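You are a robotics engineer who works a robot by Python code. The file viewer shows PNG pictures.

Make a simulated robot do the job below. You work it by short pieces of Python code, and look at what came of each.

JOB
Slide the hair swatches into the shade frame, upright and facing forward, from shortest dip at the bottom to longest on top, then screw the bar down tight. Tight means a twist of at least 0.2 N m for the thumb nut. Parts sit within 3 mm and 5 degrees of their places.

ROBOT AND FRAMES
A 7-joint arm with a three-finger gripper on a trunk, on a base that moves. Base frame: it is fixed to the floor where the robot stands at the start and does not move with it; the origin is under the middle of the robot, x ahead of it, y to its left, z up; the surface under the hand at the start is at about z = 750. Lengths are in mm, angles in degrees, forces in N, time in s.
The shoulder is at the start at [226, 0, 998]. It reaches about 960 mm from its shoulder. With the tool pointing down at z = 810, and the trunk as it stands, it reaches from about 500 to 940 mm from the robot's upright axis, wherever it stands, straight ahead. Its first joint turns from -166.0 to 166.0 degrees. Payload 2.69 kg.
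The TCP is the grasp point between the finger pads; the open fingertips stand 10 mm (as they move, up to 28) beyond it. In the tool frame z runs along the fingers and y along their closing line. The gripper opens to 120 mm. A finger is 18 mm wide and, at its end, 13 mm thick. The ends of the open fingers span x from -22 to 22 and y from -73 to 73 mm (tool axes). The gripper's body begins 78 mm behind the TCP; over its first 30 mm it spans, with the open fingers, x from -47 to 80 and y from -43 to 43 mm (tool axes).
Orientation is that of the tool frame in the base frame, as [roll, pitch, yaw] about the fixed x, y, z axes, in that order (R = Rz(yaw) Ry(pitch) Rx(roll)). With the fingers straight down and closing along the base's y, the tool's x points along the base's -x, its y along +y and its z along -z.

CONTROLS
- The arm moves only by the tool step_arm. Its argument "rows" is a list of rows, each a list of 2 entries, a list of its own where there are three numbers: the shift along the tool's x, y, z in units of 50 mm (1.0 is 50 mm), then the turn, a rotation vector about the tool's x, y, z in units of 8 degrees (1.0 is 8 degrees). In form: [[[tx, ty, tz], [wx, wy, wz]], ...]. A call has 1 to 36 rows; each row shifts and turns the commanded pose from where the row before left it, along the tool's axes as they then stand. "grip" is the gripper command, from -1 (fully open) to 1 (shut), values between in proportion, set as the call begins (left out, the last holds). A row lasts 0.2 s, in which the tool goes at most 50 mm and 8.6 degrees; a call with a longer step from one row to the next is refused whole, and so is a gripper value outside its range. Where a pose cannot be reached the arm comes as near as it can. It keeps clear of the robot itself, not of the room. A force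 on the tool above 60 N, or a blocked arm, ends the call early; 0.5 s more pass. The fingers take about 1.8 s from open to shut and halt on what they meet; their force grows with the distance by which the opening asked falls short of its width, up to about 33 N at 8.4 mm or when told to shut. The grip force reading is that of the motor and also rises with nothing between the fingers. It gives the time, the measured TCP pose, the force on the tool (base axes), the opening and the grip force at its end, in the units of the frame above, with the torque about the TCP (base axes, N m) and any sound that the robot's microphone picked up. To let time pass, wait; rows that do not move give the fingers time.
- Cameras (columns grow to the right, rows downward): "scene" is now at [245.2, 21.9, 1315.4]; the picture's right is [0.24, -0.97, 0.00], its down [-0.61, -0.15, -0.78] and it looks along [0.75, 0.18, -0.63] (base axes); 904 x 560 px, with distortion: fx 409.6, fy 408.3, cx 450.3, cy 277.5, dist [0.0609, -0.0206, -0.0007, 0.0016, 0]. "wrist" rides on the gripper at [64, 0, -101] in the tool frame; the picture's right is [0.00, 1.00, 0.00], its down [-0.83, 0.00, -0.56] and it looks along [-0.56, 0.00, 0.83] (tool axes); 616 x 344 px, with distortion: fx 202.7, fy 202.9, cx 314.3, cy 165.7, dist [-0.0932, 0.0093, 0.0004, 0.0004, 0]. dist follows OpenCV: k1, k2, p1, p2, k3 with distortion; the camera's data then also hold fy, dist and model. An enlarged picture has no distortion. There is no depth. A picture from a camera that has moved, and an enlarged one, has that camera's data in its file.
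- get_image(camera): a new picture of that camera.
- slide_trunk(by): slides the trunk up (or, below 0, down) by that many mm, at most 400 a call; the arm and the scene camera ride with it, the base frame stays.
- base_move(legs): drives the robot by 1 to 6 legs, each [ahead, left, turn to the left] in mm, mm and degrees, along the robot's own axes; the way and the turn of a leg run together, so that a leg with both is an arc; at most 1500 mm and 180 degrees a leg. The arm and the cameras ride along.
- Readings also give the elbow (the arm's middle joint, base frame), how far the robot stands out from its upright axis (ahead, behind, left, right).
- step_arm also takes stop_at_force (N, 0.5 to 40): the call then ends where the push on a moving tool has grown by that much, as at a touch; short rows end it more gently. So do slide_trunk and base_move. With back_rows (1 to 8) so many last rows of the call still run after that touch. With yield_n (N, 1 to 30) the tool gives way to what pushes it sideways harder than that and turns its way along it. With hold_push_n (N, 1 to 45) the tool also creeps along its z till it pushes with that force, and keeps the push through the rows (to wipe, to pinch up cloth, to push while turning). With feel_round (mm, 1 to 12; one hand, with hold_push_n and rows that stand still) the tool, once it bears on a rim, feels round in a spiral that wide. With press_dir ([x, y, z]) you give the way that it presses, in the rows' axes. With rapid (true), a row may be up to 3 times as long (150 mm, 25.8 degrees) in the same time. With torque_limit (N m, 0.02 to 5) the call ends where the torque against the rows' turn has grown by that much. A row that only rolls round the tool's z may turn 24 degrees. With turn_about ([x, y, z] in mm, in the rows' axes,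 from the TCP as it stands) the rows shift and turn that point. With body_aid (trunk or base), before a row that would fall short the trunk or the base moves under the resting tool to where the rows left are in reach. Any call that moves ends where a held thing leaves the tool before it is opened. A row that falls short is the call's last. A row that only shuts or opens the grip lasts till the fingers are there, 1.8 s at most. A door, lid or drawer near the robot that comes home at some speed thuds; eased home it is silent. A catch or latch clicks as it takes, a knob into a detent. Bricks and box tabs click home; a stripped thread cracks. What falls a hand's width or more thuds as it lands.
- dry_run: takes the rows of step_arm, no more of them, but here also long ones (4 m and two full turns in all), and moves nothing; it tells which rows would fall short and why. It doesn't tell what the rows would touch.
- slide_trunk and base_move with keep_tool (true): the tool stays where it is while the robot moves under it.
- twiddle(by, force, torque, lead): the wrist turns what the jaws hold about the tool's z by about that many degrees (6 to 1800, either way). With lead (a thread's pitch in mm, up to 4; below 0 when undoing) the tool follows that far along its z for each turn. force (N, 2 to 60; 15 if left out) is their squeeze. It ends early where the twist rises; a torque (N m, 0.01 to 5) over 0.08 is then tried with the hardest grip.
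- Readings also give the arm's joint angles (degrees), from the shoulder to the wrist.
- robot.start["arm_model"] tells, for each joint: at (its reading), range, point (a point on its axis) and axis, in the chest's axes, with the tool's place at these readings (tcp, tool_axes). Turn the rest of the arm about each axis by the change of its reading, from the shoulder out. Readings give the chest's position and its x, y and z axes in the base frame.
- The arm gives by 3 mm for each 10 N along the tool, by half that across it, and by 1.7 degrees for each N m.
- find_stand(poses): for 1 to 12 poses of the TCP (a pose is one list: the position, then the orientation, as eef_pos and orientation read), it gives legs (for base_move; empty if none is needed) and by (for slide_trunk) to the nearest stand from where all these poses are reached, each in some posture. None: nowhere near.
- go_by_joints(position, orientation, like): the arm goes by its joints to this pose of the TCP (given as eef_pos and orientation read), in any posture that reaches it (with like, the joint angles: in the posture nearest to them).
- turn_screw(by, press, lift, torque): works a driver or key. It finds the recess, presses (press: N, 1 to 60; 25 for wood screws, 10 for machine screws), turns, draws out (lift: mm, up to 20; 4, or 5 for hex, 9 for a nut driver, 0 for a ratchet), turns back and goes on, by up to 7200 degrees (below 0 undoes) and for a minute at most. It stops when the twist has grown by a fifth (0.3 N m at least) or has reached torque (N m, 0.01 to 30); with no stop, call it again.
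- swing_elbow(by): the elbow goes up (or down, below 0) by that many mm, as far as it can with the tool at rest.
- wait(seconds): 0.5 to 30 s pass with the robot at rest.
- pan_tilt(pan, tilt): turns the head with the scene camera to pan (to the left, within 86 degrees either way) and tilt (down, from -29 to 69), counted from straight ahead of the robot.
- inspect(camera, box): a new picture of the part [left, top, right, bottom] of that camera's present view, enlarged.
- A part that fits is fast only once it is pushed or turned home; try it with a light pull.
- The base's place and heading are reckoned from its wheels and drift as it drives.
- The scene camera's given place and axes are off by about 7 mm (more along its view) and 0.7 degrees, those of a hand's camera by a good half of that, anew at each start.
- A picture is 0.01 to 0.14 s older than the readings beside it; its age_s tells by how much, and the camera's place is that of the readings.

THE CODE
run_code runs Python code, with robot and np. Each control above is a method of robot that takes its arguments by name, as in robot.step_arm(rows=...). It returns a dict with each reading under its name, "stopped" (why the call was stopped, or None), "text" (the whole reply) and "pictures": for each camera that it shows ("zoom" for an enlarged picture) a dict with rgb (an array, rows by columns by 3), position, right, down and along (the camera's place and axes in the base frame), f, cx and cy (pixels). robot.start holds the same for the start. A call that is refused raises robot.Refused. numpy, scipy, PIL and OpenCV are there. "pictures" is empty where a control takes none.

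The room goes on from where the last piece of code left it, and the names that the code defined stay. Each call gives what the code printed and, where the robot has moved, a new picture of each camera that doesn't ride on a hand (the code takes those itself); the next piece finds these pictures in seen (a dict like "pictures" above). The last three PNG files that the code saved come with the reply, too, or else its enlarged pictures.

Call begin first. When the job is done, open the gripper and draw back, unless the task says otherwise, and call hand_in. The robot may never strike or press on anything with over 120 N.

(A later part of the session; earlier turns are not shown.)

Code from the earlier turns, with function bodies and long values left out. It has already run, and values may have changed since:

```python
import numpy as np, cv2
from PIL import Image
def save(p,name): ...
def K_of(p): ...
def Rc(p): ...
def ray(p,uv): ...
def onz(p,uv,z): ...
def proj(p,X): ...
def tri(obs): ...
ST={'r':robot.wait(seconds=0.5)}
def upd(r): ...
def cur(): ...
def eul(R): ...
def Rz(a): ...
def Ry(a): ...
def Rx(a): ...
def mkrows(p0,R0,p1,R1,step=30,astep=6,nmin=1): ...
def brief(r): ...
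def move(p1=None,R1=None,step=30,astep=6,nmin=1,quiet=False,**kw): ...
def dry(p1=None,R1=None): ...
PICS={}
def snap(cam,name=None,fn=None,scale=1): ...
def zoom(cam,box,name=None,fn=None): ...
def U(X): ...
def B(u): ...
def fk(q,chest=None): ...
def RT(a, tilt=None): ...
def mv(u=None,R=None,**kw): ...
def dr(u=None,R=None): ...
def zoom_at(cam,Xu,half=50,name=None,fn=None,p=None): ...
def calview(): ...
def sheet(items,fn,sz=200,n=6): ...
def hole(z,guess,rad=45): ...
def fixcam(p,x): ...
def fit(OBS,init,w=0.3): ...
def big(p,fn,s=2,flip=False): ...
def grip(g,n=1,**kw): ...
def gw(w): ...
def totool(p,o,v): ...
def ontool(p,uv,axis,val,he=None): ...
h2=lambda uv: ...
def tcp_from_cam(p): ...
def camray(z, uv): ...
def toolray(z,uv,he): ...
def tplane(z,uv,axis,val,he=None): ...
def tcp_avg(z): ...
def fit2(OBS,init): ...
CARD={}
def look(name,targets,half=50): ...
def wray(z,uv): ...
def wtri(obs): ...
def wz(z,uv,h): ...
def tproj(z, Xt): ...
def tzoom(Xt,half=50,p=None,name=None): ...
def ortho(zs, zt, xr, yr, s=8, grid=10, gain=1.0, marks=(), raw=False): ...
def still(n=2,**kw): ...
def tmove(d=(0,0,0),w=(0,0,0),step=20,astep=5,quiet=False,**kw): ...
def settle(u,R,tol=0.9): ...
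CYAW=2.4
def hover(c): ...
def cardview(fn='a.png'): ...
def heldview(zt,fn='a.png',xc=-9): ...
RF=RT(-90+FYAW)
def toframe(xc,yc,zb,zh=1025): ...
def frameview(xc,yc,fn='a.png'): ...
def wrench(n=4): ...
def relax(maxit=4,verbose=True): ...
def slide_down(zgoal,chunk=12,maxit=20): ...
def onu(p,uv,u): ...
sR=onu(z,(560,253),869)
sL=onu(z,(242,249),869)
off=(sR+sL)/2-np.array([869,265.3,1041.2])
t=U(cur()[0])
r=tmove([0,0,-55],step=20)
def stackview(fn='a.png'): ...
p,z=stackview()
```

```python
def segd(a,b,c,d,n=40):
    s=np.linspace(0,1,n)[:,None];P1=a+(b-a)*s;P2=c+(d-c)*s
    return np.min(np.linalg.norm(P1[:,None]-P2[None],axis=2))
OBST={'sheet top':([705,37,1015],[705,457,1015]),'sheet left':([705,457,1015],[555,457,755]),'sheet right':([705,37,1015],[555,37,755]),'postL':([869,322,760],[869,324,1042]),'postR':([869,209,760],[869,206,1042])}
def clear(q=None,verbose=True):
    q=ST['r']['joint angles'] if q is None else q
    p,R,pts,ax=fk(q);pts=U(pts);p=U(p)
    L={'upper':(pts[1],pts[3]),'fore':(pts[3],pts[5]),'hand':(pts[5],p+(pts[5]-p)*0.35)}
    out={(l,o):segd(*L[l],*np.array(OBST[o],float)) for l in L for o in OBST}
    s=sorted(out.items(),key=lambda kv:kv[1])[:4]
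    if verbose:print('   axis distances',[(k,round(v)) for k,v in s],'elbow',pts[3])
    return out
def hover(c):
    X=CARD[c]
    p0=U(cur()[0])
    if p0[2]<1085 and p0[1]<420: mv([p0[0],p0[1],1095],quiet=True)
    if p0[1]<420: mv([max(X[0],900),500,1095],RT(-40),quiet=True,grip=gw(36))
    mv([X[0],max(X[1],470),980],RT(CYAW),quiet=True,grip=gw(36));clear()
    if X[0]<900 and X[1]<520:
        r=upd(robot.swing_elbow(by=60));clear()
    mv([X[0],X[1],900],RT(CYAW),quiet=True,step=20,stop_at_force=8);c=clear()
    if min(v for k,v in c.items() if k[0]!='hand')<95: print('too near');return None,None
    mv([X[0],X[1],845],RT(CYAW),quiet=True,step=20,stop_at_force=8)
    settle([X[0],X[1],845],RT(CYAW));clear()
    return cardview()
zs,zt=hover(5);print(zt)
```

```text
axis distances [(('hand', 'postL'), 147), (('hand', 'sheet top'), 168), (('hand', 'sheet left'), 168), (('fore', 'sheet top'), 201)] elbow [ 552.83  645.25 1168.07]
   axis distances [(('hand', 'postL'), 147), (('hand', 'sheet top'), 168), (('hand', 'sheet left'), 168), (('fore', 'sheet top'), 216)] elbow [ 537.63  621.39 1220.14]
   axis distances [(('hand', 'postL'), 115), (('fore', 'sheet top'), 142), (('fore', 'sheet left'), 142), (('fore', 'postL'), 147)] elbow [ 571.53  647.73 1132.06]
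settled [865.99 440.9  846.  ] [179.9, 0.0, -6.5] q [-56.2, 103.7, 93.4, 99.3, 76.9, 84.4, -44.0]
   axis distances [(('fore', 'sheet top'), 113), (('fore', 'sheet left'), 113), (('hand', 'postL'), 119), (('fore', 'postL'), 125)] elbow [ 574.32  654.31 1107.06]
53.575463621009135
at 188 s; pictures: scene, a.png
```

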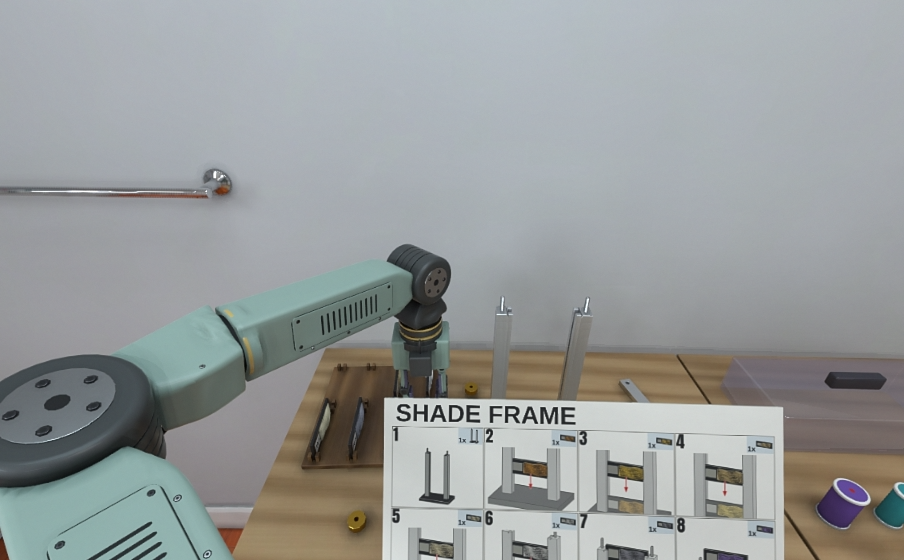

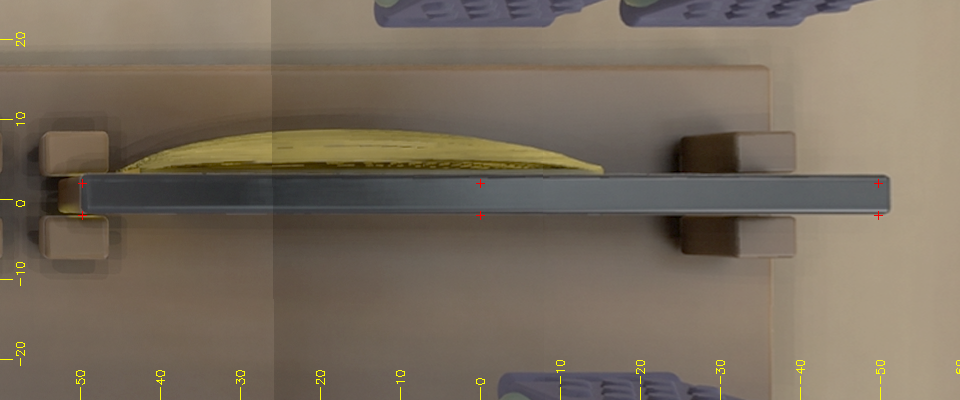

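```python
def pick(cx,cy,dz,dyaw=0):
    tmove([cx+8.4,cy+3.1,0],[0,0,dyaw],quiet=True,grip=gw(26))
    r=tmove([0,0,dz],step=10,stop_at_force=5,quiet=True);clear()
    if r['stopped']: brief(r);return False
    grip(gw(13));grip(gw(8));grip(1);r=still(3);brief(r)
    r=tmove([0,0,-48],step=5,stop_at_force=8,quiet=True)
    r=still(3);brief(r)
    heldview(1.5,xc=-8.4)
    return r['grip_width']>9
print(pick(-0.1,0.6,50.5))
```

```text
axis distances [(('fore', 'sheet top'), 93), (('fore', 'sheet left'), 93), (('fore', 'postL'), 114), (('hand', 'postL'), 114)] elbow [ 587.11  650.49 1080.86]
t 193.7 pos [931.4, 294.9, 792.7] ori [179.9, 0.0, -6.5] F [0.4, 0.3, 0.0] M [-0.02, -0.01, -0.02] w 11.6 ff 30.2 stop None
    ['mean force: [0.26, 0.12, -0.27]', "joints allow a turn about the tool's z of: [210.0, -130.0]"]
t 196.8 pos [932.0, 295.9, 842.9] ori [179.9, 0.0, -6.5] F [-0.1, 0.3, -0.5] M [-0.01, -0.03, 0.02] w 11.6 ff 29.8 stop None
    ['mean force: [0.09, -0.09, -0.1]', "joints allow a turn about the tool's z of: [210.0, -130.0]"]
True
at 197 s; pictures: scene, a.png
```

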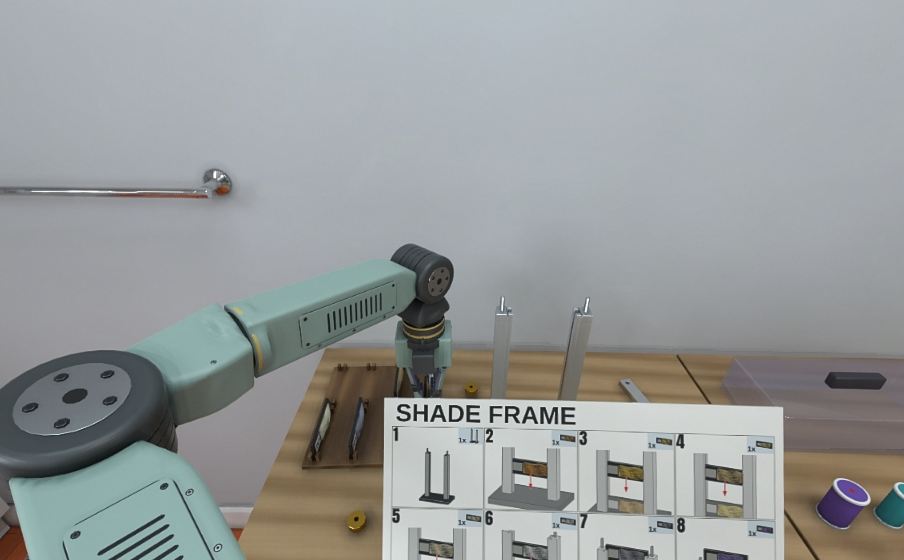

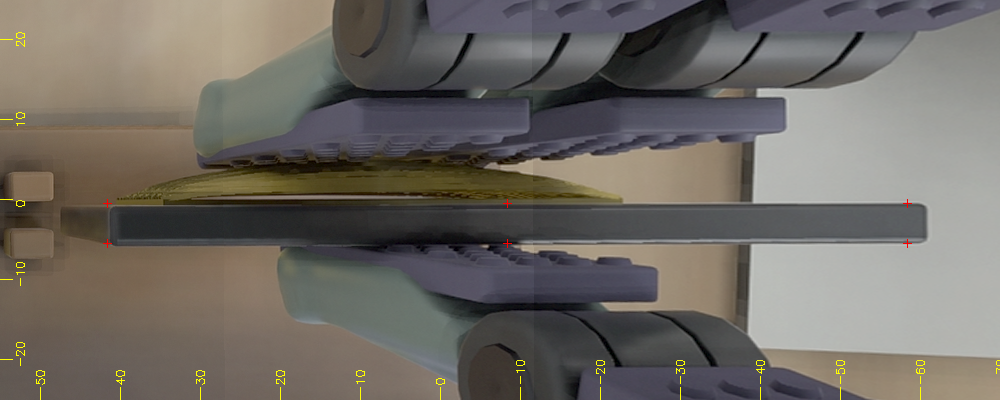

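```python
FC=np.array([869.5,265.4]);FYAW=-0.1;RF=RT(-90+FYAW)
XC,YC,ZB=-7.9,-3.0,35.2
toframe(XC,YC,ZB)
frameview(XC,YC)
zoom('scene',[470,240,630,340],None,'b.png')
```

```text
settled [ 866.19  255.55 1097.  ] [179.7, 0.4, -99.6] q [-28.5, 116.7, 74.3, 75.5, 66.6, 110.8, 36.3]
settled [ 867.73  256.7  1060.4 ] [179.8, 0.1, -98.9] q [-30.4, 113.7, 75.4, 80.3, 67.8, 107.3, 34.2]
t 210.3 pos [897.2, 117.8, 1060.4] ori [179.8, 0.1, -98.9] F [0.4, -0.7, -0.3] M [0.01, 0.01, 0.03] w 11.6 ff 30.6 stop None
    ["joints allow a turn about the tool's z of: [140.0, -210.0]"]
Traceback (most recent call last):
  File "code43", line 5, in <module>
    frameview(XC,YC)
    ~~~~~~~~~^^^^^^^
  File "code35", line 19, in frameview
    Image.fromarray(np.hstack([a,b])).save(fn);print('zt',zt);return p,zs
                    ~~~~~~~~~^^^^^^^
ValueError: all the input array dimensions except for the concatenation axis must match exactly, but along dimension 0, the array at index 0 has size 560 and the array at index 1 has size 561
at 210 s; pictures: scene, 363_zoom.png, 364_zoom.png
```

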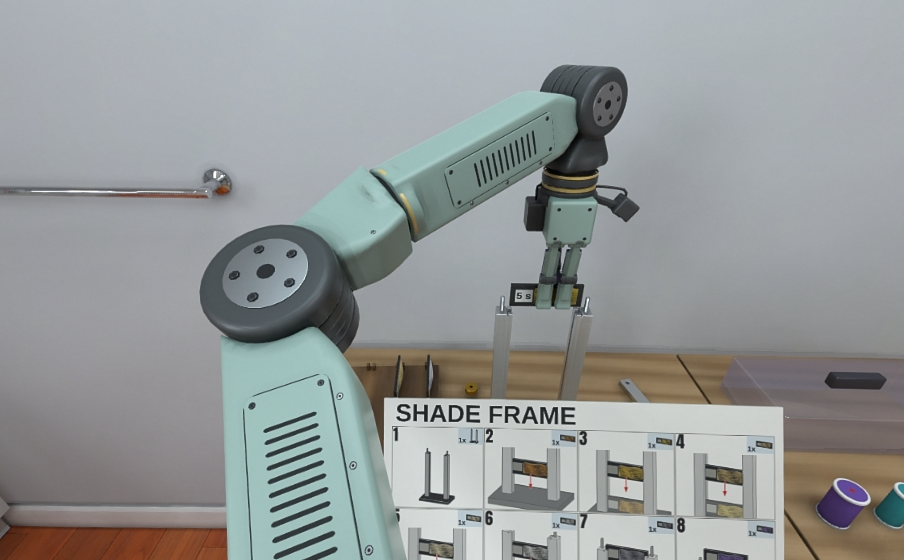

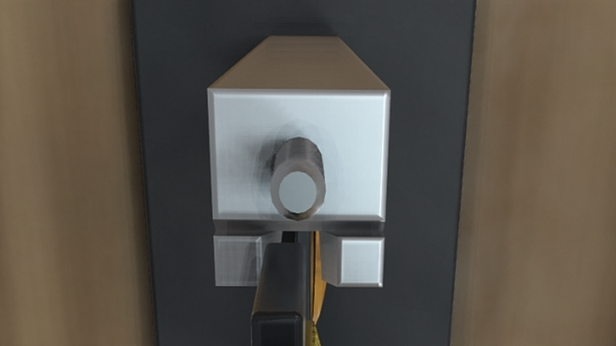

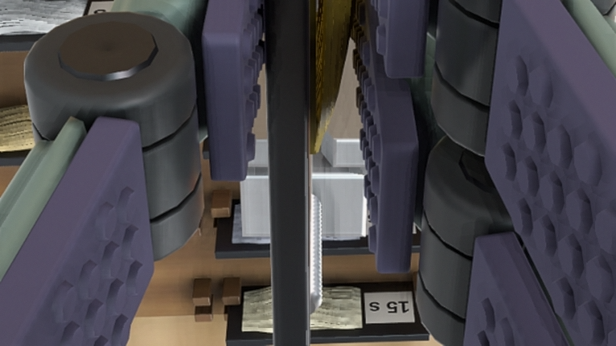

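```python
def frameview(xc,yc,fn='a.png'):
    p=snap('wrist');p['Rb']=Rc(p);zt=tcp_avg(p)[0][2]-1017
    zs=[tzoom([x+xc,0,zt],55,p) for x in (55,-55)]
    mk=[(x+xc,y+yc) for x in(-67,-44.6,44.6,67) for y in(-11.1,11.1)]+[(x+xc,y+yc) for x in(-44.6,44.6) for y in(-4.8,4.8)]
    a=ortho([p]+zs,zt,(27,67),(-22,18),s=14,grid=5,gain=1.2,marks=mk)
    b=ortho([p]+zs,zt,(-83,-43),(-22,18),s=14,grid=5,gain=1.2,marks=mk)
    Image.fromarray(np.hstack([a[:560,:560],b[:560,:560]])).save(fn);print('zt',zt);return p,zs
still(2)
frameview(XC,YC);
```

```text
zt 43.73212878466552
at 211 s; pictures: scene, a.png
```

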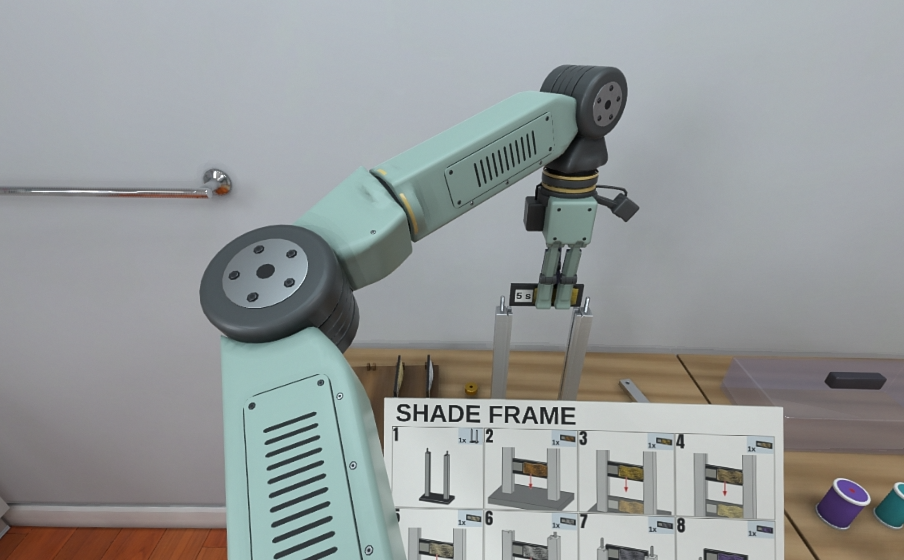

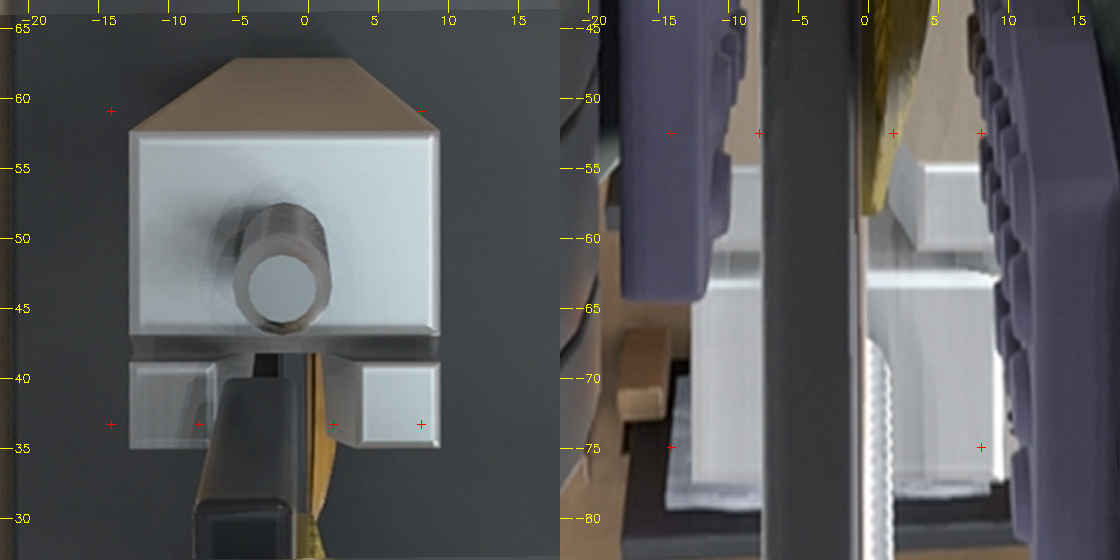

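```python
def slide_down(zgoal,chunk=15,maxit=25):
    for i in range(maxit):
        F,M=relax(verbose=False)
        dz=cur()[0][2]-zgoal
        if dz<1.2:return 'goal'
        if F[2]<-2.0:return 'bottom'
        r=tmove([0,0,min(chunk,dz)],step=3,stop_at_force=3,quiet=True)
        if r['stopped']:print('   stop at z',r['eef_pos'][2],r['contact_force'],r['grip_width'])
        if r['grip_width']<8:return 'lost'
    return 'iter'
tmove([-1.5,1.6,0],quiet=True)
print(slide_down(940));brief(ST['r'])
zoom('scene',[460,260,660,400],'zs_in','b.png')
```

```text
stop at z 992.5 [3.3, -0.7, 0.4] 11.6
   stop at z 970.2 [-0.6, 0.2, -0.2] 11.6
   stop at z 942.3 [-0.7, 0.1, -0.1] 11.6
goal
t 242.3 pos [896.7, 118.5, 939.3] ori [-179.7, -0.4, -99.2] F [-1.0, -0.2, -0.5] M [0.0, 0.0, 0.0] w 11.6 ff 29.9 stop None
    ['mean force: [-0.1, -0.18, -0.13]', "joints allow a turn about the tool's z of: [140.0, -210.0]"]
at 242 s; pictures: scene, b.png
```

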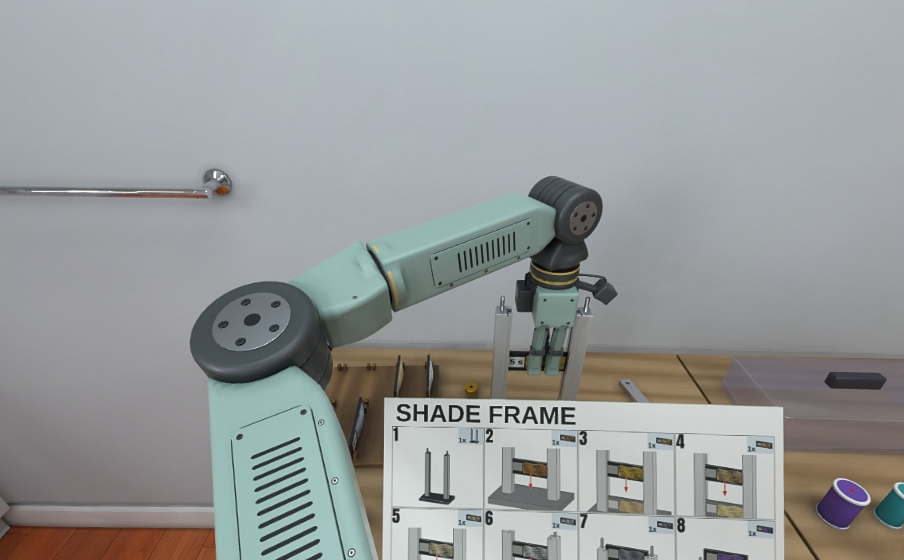

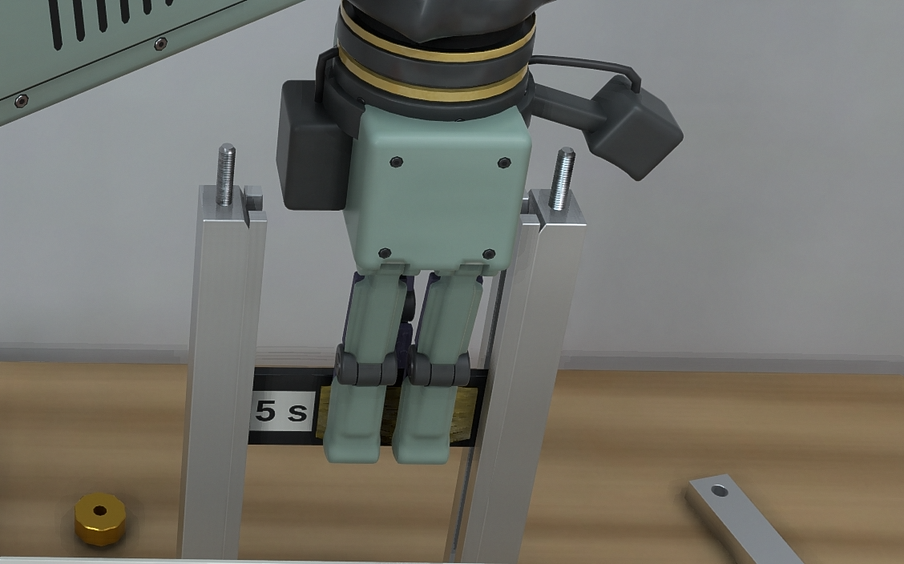

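```python
def release():
    r=grip(gw(20));brief(r)
    still(2)
    mv([U(cur()[0])[0],U(cur()[0])[1],1045],RF,step=12,stop_at_force=4,quiet=True)
    if ST['r']['stopped']: brief(ST['r']);raise RuntimeError('stopped on the way up')
    tmove([0,0,-52],step=20,quiet=True)
release()
stackview('b.png')
zs,zt=hover(10);print(zt)
```

```text
t 242.9 pos [896.8, 118.9, 939.3] ori [-179.7, -0.4, -99.2] F [-1.0, -0.8, -0.2] M [0.02, 0.0, 0.0] w 20.0 ff 0.0 stop None
    ['mean force: [-0.17, -0.13, -0.31]', "joints allow a turn about the tool's z of: [140.0, -210.0]", 'heard: thud']
   axis distances [(('fore', 'sheet top'), 177), (('fore', 'sheet left'), 177), (('upper', 'sheet top'), 183), (('upper', 'sheet left'), 183)] elbow [ 632.09  579.61 1139.99]
   axis distances [(('fore', 'sheet top'), 153), (('fore', 'sheet left'), 153), (('upper', 'sheet top'), 178), (('upper', 'sheet left'), 178)] elbow [ 629.45  600.11 1103.41]
settled [975.55 506.04 845.9 ] [180.0, 0.1, -6.5] q [-44.6, 98.8, 94.0, 67.4, 80.2, 89.7, -24.4]
   axis distances [(('fore', 'sheet top'), 139), (('fore', 'sheet left'), 139), (('upper', 'sheet left'), 174), (('upper', 'sheet top'), 174)] elbow [ 629.06  608.53 1076.48]
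53.281194449535406
at 264 s; pictures: scene, b.png, a.png
```

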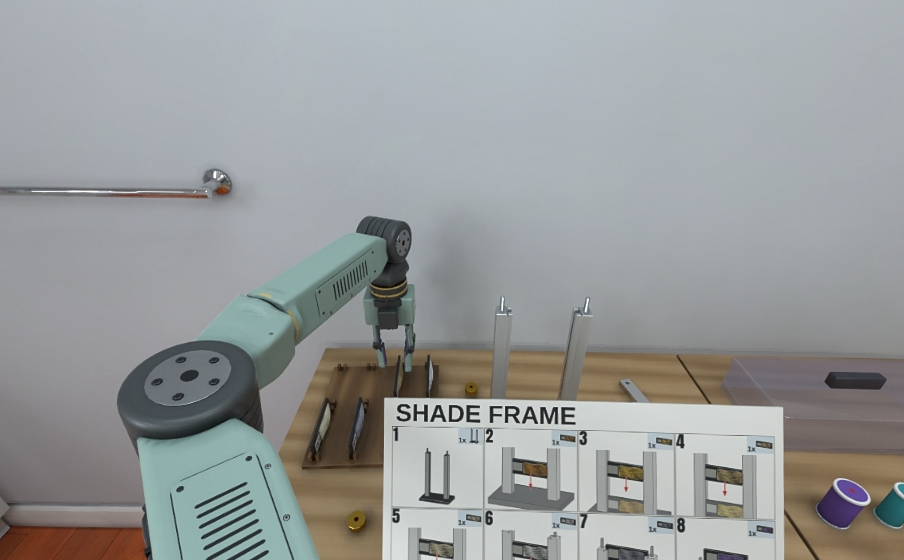

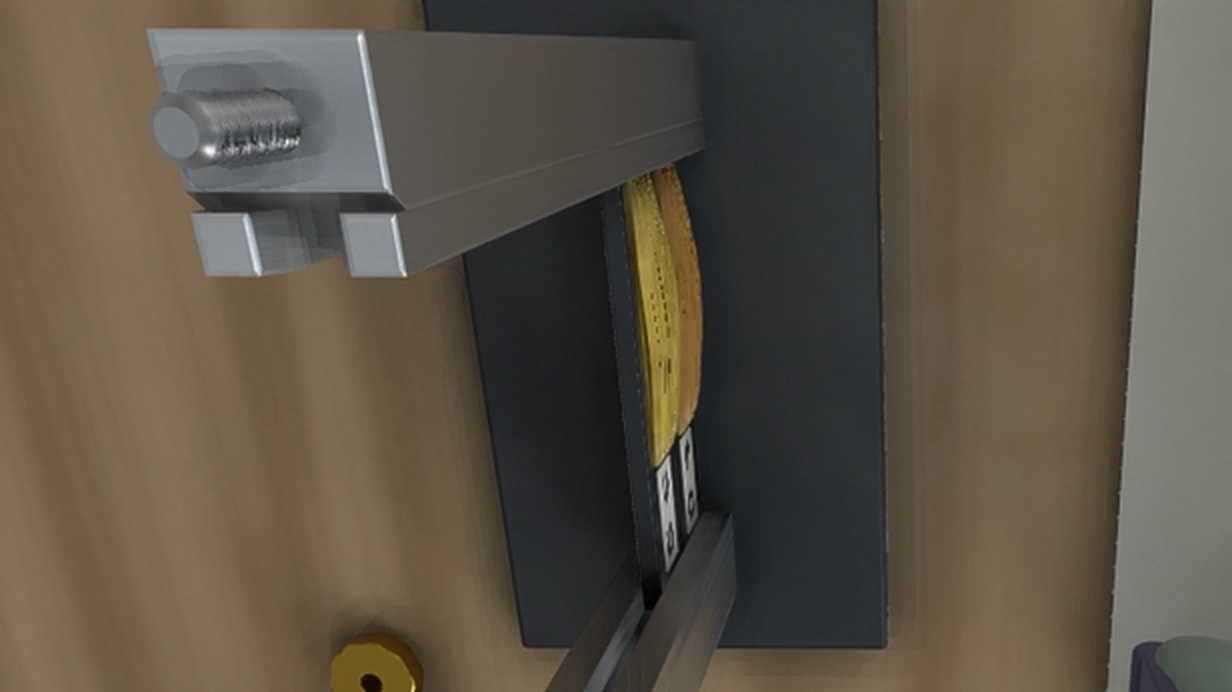

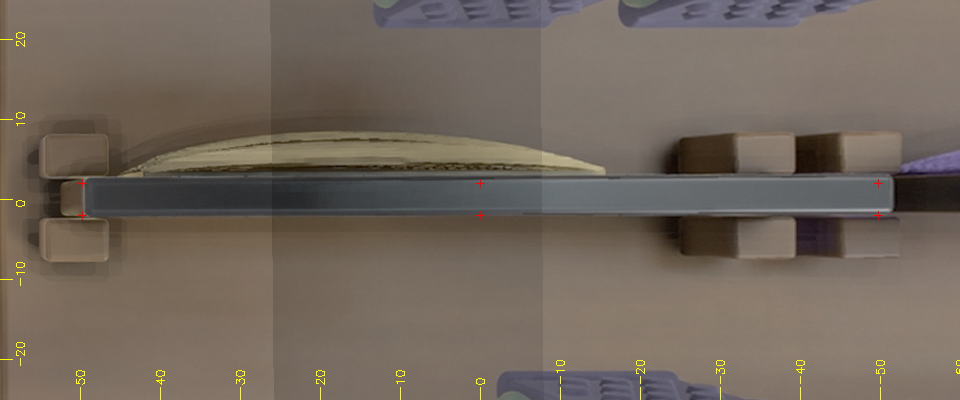

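```python
ok=pick(-0.4,0.5,50);print(ok)
if ok:
    import shutil;shutil.copy('a.png','c.png')
    FC=np.array([868.9,265.6]);XC,YC,ZB=-8.2,-3.1,36.5
    toframe(XC,YC,ZB);still(2);frameview(XC,YC)
```

```text
axis distances [(('fore', 'sheet top'), 126), (('fore', 'sheet left'), 126), (('upper', 'sheet left'), 159), (('upper', 'sheet top'), 161)] elbow [ 636.49  603.91 1051.24]
t 269.3 pos [1050.7, 341.7, 795.4] ori [179.8, -0.2, -6.6] F [0.6, -0.1, -0.7] M [-0.02, -0.01, 0.01] w 11.4 ff 29.3 stop None
    ['mean force: [0.1, 0.25, -0.11]', "joints allow a turn about the tool's z of: [190.0, -150.0]"]
t 272.5 pos [1050.6, 341.9, 844.2] ori [179.8, -0.2, -6.6] F [-0.3, -0.3, -0.4] M [0.02, 0.01, 0.01] w 11.4 ff 29.1 stop None
    ['mean force: [0.07, -0.68, -0.31]', "joints allow a turn about the tool's z of: [190.0, -150.0]"]
True
settled [ 866.96  259.01 1094.2 ] [179.9, -0.3, -98.8] q [-29.4, 116.2, 73.8, 76.2, 66.5, 110.1, 35.6]
settled [ 866.09  259.99 1059.9 ] [-179.8, 0.0, -99.3] q [-31.3, 113.7, 74.8, 81.5, 67.9, 107.1, 34.2]
t 285.9 pos [896.1, 121.3, 1059.9] ori [-179.8, 0.0, -99.3] F [0.2, 0.7, -1.0] M [-0.01, 0.02, 0.0] w 11.4 ff 28.7 stop None
    ["joints allow a turn about the tool's z of: [140.0, -210.0]"]
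zt 42.57476155359154
at 286 s; pictures: scene, c.png, a.png
```

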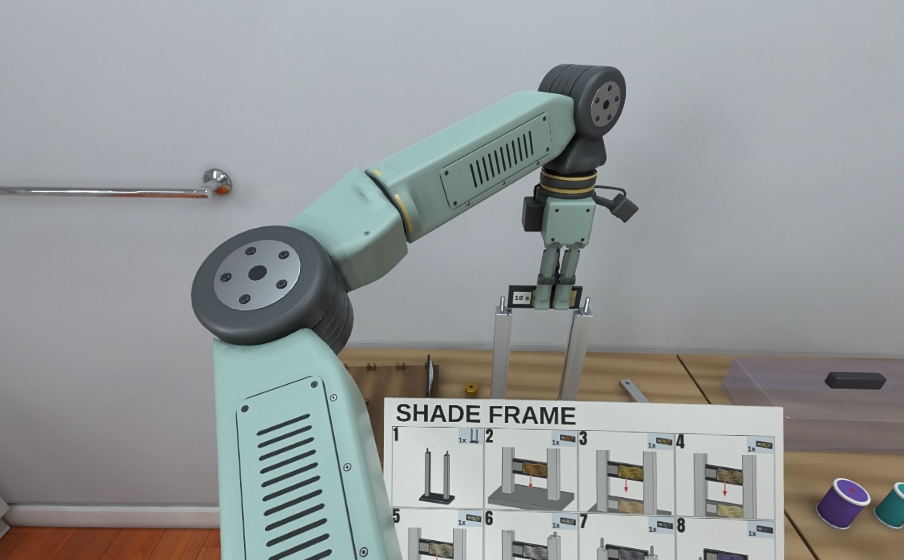

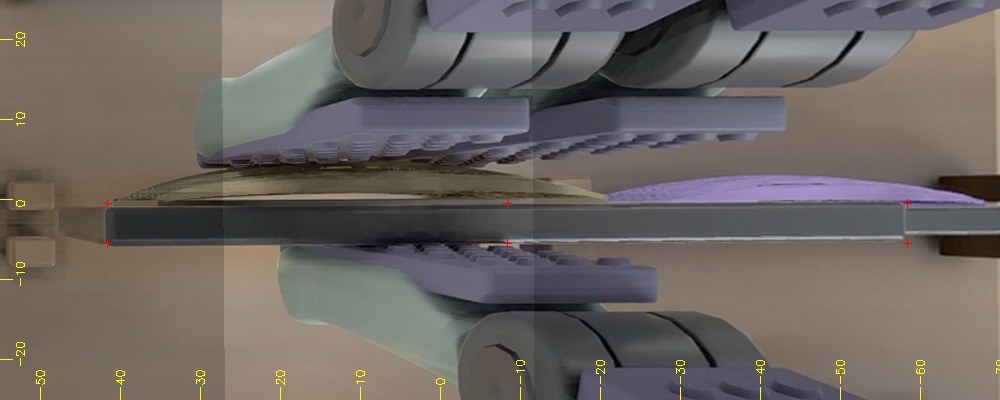

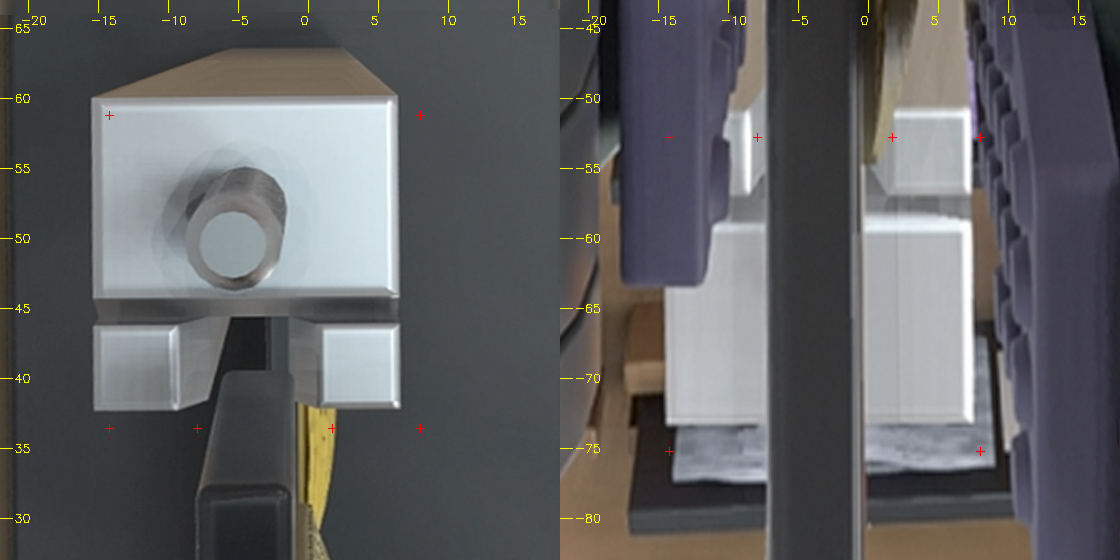

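```python
tmove([1.5,-0.9,0],[0,0,-0.3],quiet=True)
res=slide_down(940);print(res);brief(ST['r'])
zoom('scene',[460,260,660,400],'zs_in','c.png')
if res=='goal':
    release();stackview('b.png')
    zs,zt=hover(15);print(zt)
```

```text
stop at z 1046.6 [-0.8, 0.3, -0.6] 11.4
   stop at z 1016.2 [2.2, 0.3, -0.3] 11.4
   stop at z 1001.4 [-1.1, -0.3, -0.8] 11.4
   stop at z 984.0 [-3.2, 1.5, -0.9] 11.4
   stop at z 955.9 [-1.1, 0.0, -0.8] 11.4
goal
t 319.2 pos [895.8, 118.9, 938.3] ori [180.0, -0.1, -99.2] F [0.2, 0.2, -0.1] M [0.0, 0.01, 0.01] w 11.4 ff 29.1 stop None
    ['mean force: [0.08, 0.08, -0.34]', "joints allow a turn about the tool's z of: [140.0, -210.0]"]
t 319.8 pos [895.8, 118.9, 938.3] ori [180.0, -0.1, -99.2] F [0.2, -0.2, -0.5] M [-0.05, 0.01, -0.01] w 19.8 ff 0.1 stop None
    ['mean force: [0.08, -0.2, -0.12]', "joints allow a turn about the tool's z of: [140.0, -210.0]"]
   axis distances [(('hand', 'sheet top'), 231), (('hand', 'sheet left'), 231), (('fore', 'sheet top'), 256), (('fore', 'sheet left'), 256)] elbow [ 508.49  682.59 1147.68]
   axis distances [(('fore', 'sheet top'), 222), (('fore', 'sheet left'), 222), (('hand', 'sheet top'), 224), (('hand', 'sheet left'), 224)] elbow [ 503.91  697.35 1111.32]
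settled [859.19 621.26 844.9 ] [-180.0, 0.1, -6.7] q [-69.5, 100.2, 92.2, 88.9, 79.8, 88.3, -20.6]
   axis distances [(('fore', 'sheet top'), 206), (('fore', 'sheet left'), 206), (('hand', 'sheet top'), 226), (('hand', 'sheet left'), 226)] elbow [ 506.83  701.75 1086.25]
52.33119444953536
at 339 s; pictures: scene, c.png, b.png, a.png
```

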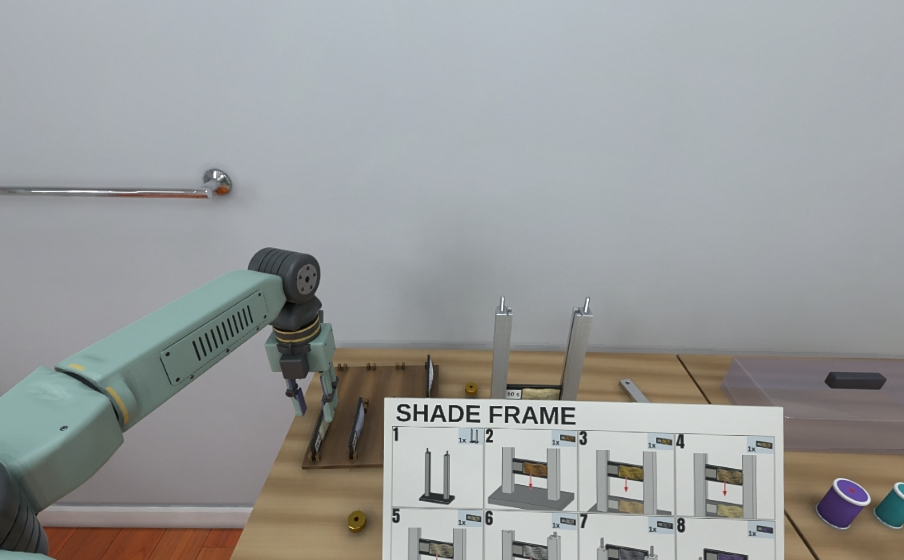

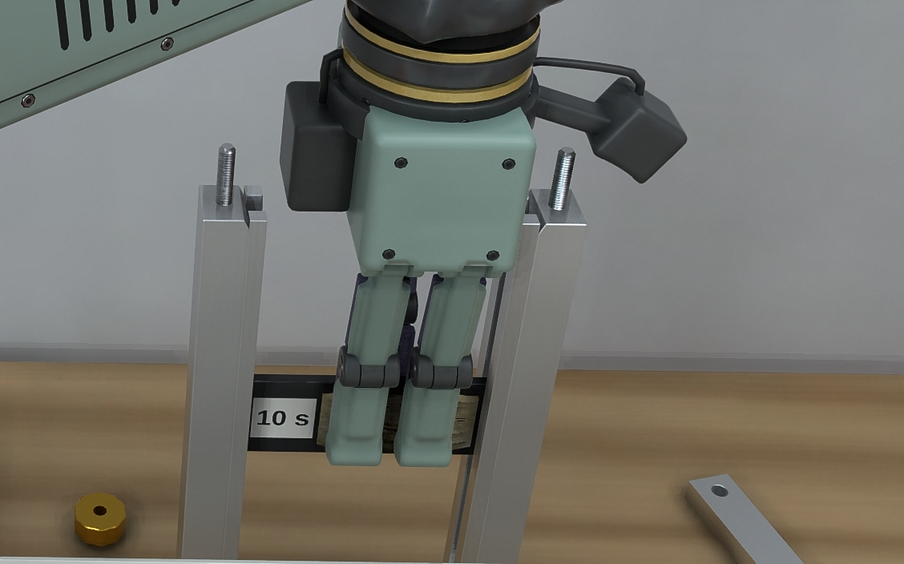

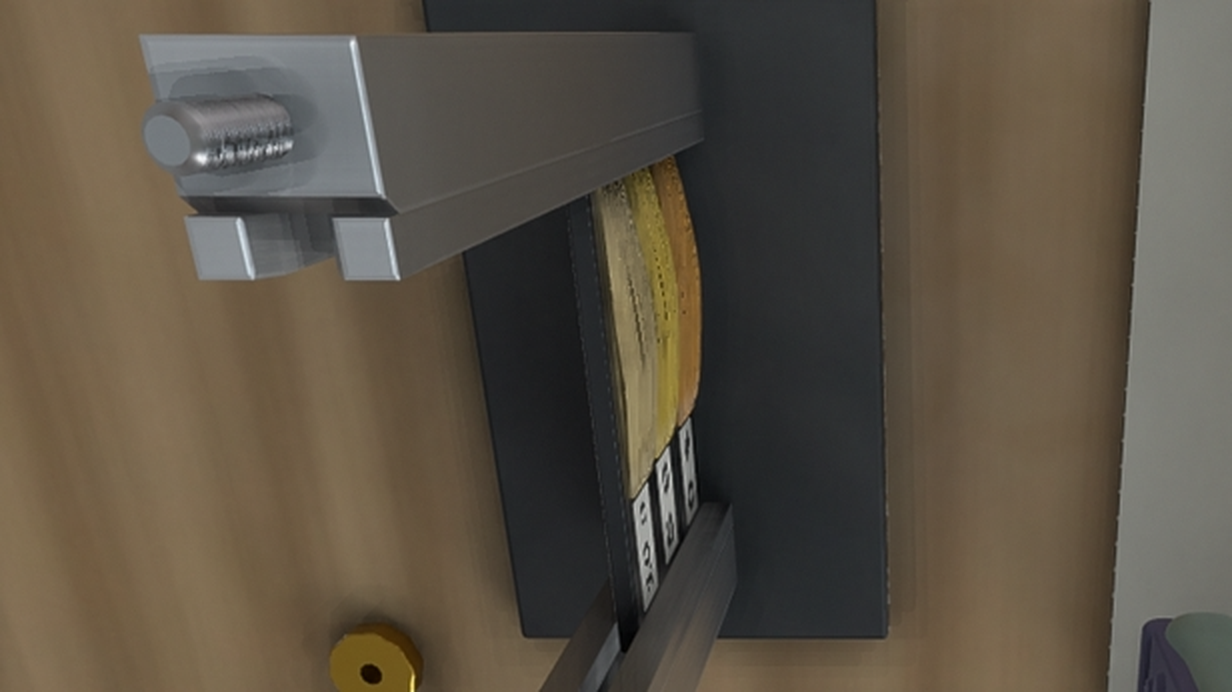

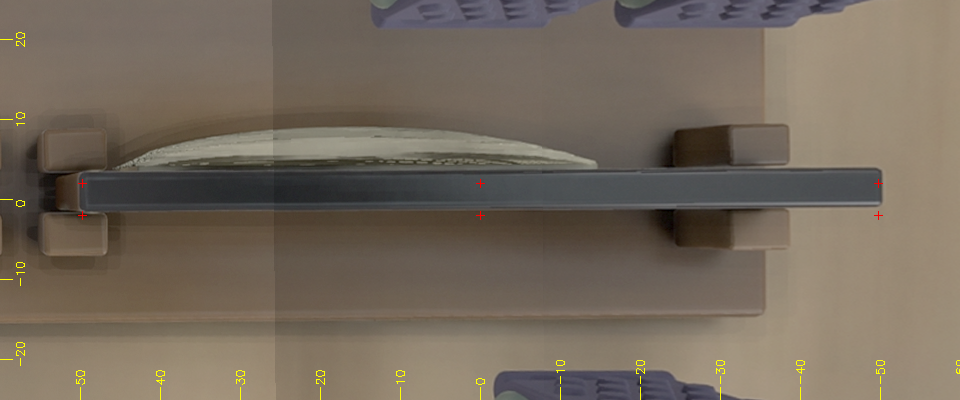

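```python
ok=pick(0,1.2,50.5,-0.35);print(ok)
if ok:
    shutil.copy('a.png','c.png')
    toframe(XC,YC,ZB);still(2);frameview(XC,YC)
```

```text
axis distances [(('fore', 'sheet top'), 196), (('fore', 'sheet left'), 196), (('hand', 'sheet top'), 230), (('hand', 'sheet left'), 230)] elbow [ 517.93  700.19 1060.39]
t 344.5 pos [953.0, 472.7, 793.2] ori [180.0, 0.2, -6.2] F [0.2, 0.6, -0.5] M [-0.01, -0.05, -0.01] w 11.2 ff 29.7 stop None
    ['mean force: [0.16, 0.02, -0.03]', "joints allow a turn about the tool's z of: [190.0, -150.0]"]
t 347.7 pos [952.4, 472.4, 842.6] ori [180.0, 0.2, -6.2] F [-0.4, 0.6, -0.3] M [0.01, -0.01, 0.0] w 11.2 ff 29.9 stop None
    ['mean force: [-0.14, 0.08, -0.24]', "joints allow a turn about the tool's z of: [190.0, -160.0]"]
True
settled [ 865.56  257.58 1094.7 ] [-179.9, 0.0, -99.0] q [-29.7, 117.4, 75.0, 76.6, 65.4, 109.2, 35.9]
settled [ 866.61  257.34 1060.8 ] [-179.9, 0.0, -99.0] q [-31.2, 114.8, 76.2, 81.2, 66.7, 106.1, 34.3]
t 358.6 pos [896.2, 118.6, 1060.8] ori [-179.9, 0.0, -99.0] F [-0.4, -0.7, 0.0] M [-0.01, 0.04, -0.01] w 11.2 ff 29.9 stop None
    ['mean force: [0.16, -0.45, -0.11]', "joints allow a turn about the tool's z of: [140.0, -210.0]"]
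zt 44.22484014481597
at 359 s; pictures: scene, c.png, a.png
```

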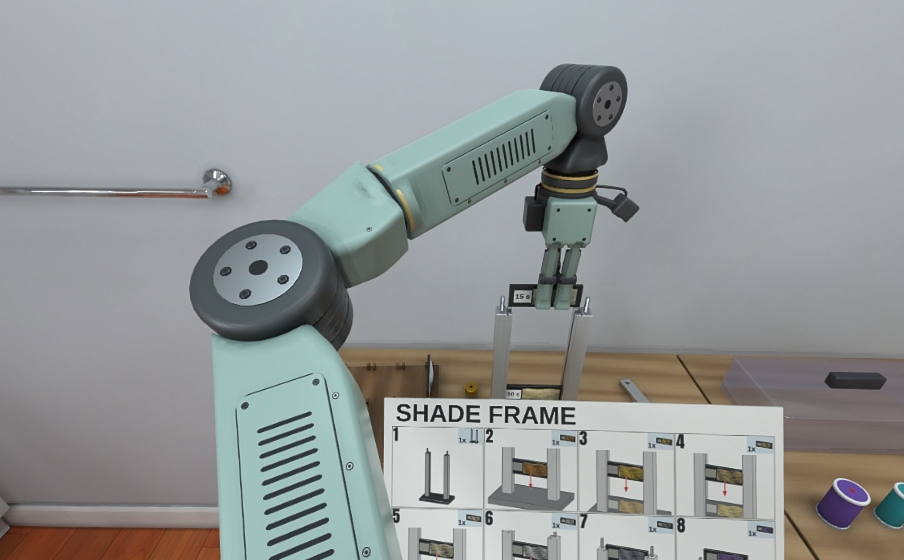

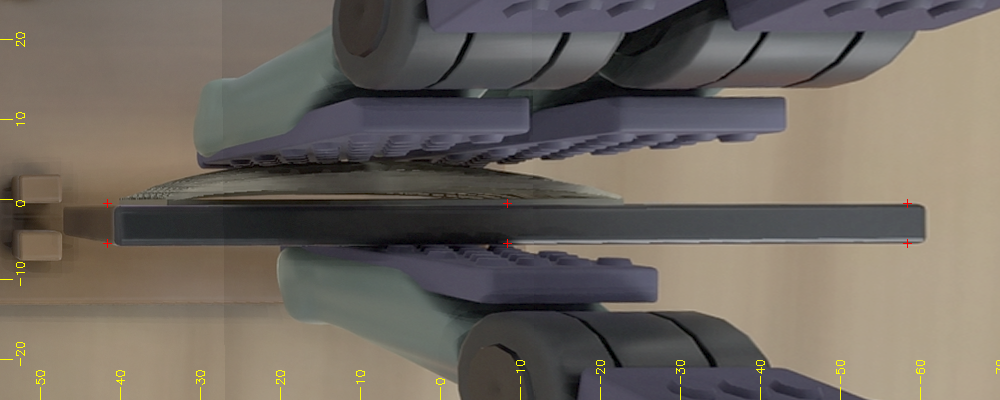

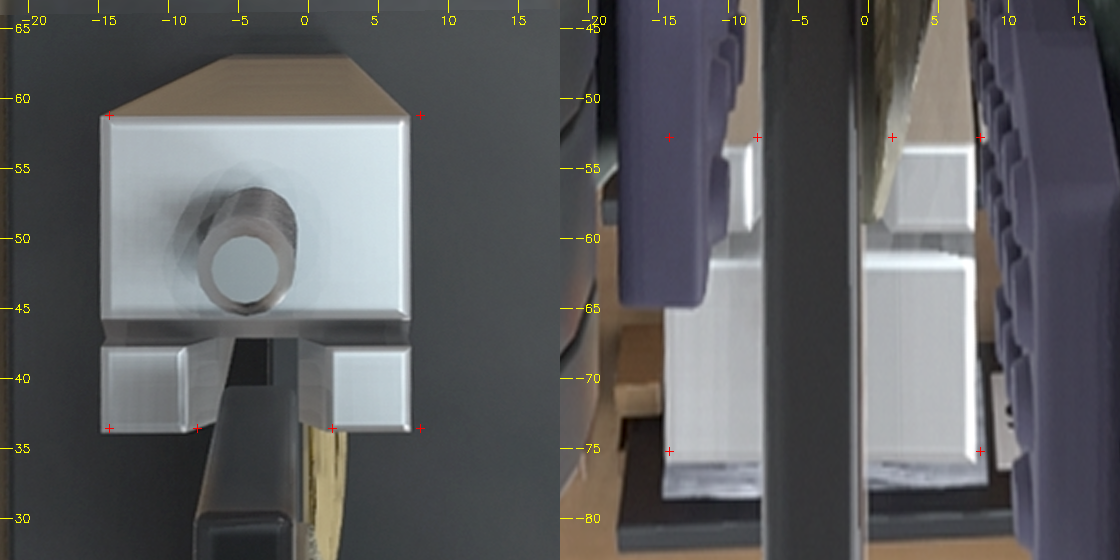

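```python
tmove([0.45,-0.45,0],[0,0,-0.1],quiet=True)
res=slide_down(940);print(res);brief(ST['r'])
if res=='goal':
    release();zoom('scene',[460,280,660,410],'zs_in','c.png')
    zs,zt=hover(20);print(zt)
```

```text
stop at z 1017.8 [-0.2, -0.3, -0.8] 11.2
goal
t 387.7 pos [897.2, 118.2, 938.3] ori [-179.9, 0.0, -98.9] F [0.2, 0.1, -0.3] M [-0.01, 0.0, 0.01] w 11.2 ff 29.7 stop None
    ['mean force: [-0.18, -0.05, -0.24]', "joints allow a turn about the tool's z of: [140.0, -210.0]"]
t 388.3 pos [897.2, 118.1, 938.3] ori [-179.9, 0.0, -98.9] F [-0.2, 0.1, -0.5] M [-0.03, 0.04, -0.02] w 19.9 ff 0.1 stop None
    ['mean force: [-0.1, 0.34, 0.04]', "joints allow a turn about the tool's z of: [140.0, -210.0]"]
   axis distances [(('fore', 'sheet top'), 171), (('fore', 'sheet left'), 171), (('upper', 'sheet top'), 177), (('upper', 'sheet left'), 177)] elbow [ 637.94  567.89 1145.22]
   axis distances [(('fore', 'sheet top'), 136), (('fore', 'sheet left'), 136), (('upper', 'sheet top'), 161), (('upper', 'sheet left'), 161)] elbow [ 643.5   579.04 1108.75]
settled [977.53 446.21 845.1 ] [179.6, 0.0, -6.2] q [-40.3, 100.0, 95.3, 69.9, 78.5, 88.3, -31.1]
   axis distances [(('fore', 'sheet top'), 117), (('fore', 'sheet left'), 117), (('upper', 'sheet top'), 154), (('upper', 'sheet left'), 154)] elbow [ 644.58  586.6  1083.14]
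53.227564551866294
at 408 s; pictures: scene, c.png, a.png
```

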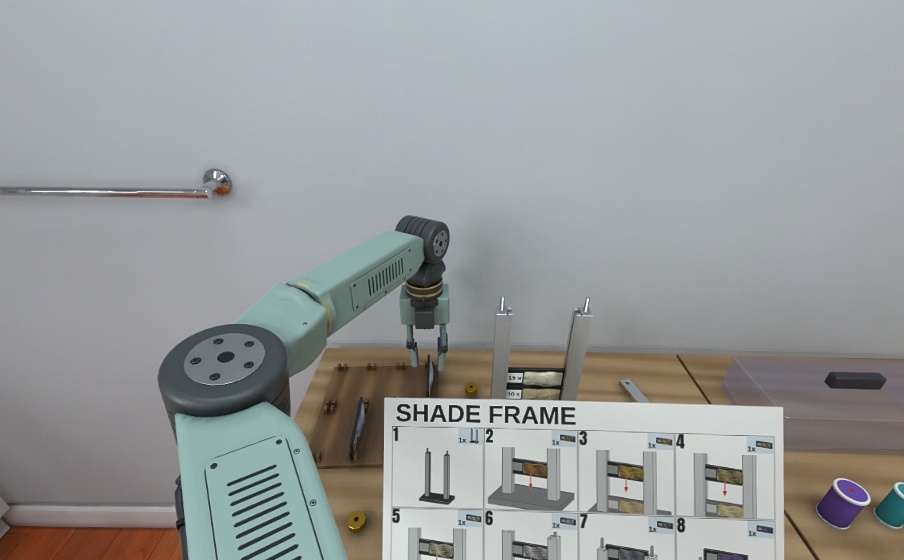

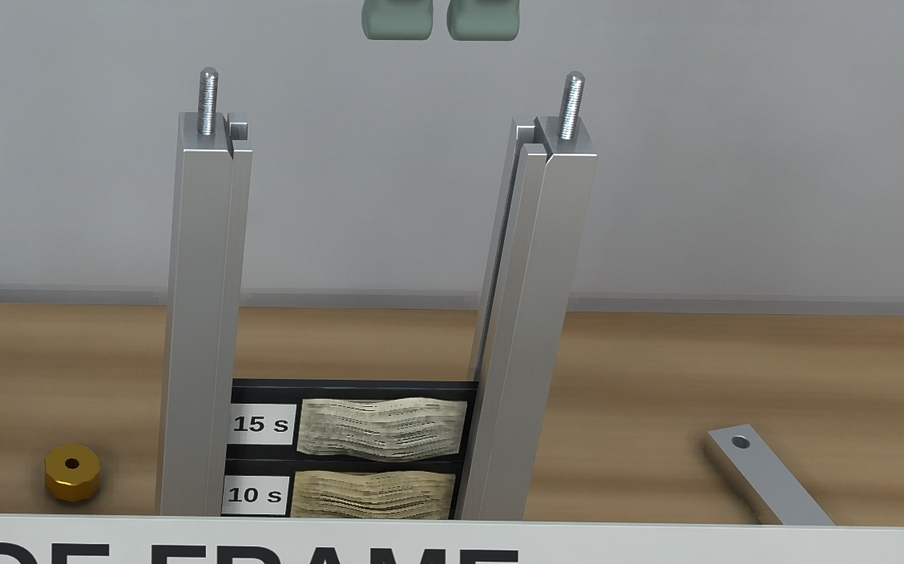

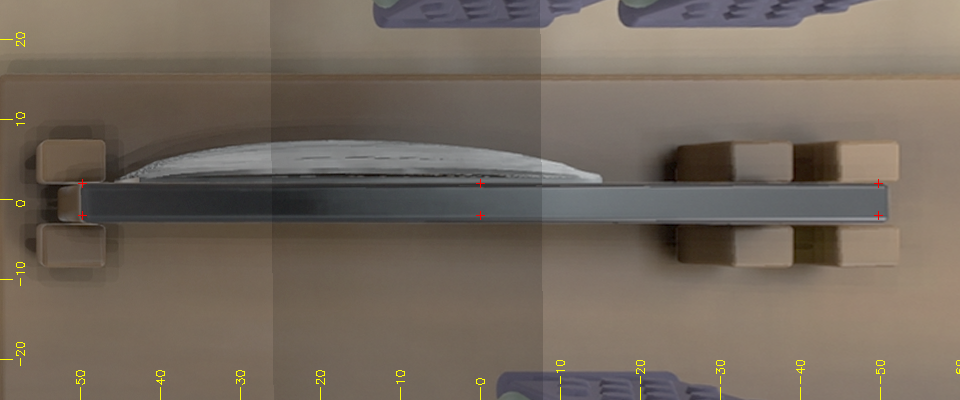

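```python
ok=pick(0.1,-0.4,50);print(ok)
if ok:
    shutil.copy('a.png','c.png')
    toframe(XC,YC,ZB);still(2);frameview(XC,YC)
```

```text
axis distances [(('fore', 'sheet top'), 101), (('fore', 'sheet left'), 101), (('upper', 'sheet top'), 137), (('upper', 'sheet left'), 137)] elbow [ 653.53  579.68 1057.12]
t 414.6 pos [1044.4, 283.3, 796.1] ori [179.8, -0.3, -6.3] F [0.2, 0.1, 0.1] M [-0.02, 0.02, 0.02] w 11.3 ff 29.9 stop None
    ['mean force: [0.01, 0.0, 0.2]', "joints allow a turn about the tool's z of: [200.0, -140.0]"]
t 417.6 pos [1042.7, 283.4, 844.6] ori [179.8, -0.3, -6.3] F [-0.2, 0.8, -0.3] M [0.02, 0.02, -0.02] w 11.3 ff 30.4 stop None
    ['mean force: [0.0, -0.16, -0.21]', "joints allow a turn about the tool's z of: [200.0, -140.0]"]
True
settled [ 865.95  257.03 1093.8 ] [179.8, 0.0, -99.1] q [-29.3, 116.6, 74.2, 76.3, 66.2, 110.1, 35.8]
settled [ 866.16  256.35 1060.5 ] [179.8, 0.0, -99.1] q [-30.7, 114.0, 75.5, 80.7, 67.4, 107.1, 34.3]
t 430.2 pos [895.6, 117.7, 1060.5] ori [179.8, 0.0, -99.1] F [-0.4, 0.1, -0.2] M [-0.01, 0.02, 0.01] w 11.3 ff 30.7 stop None
    ["joints allow a turn about the tool's z of: [140.0, -210.0]"]
zt 43.22600850407912
at 431 s; pictures: scene, c.png, a.png
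```

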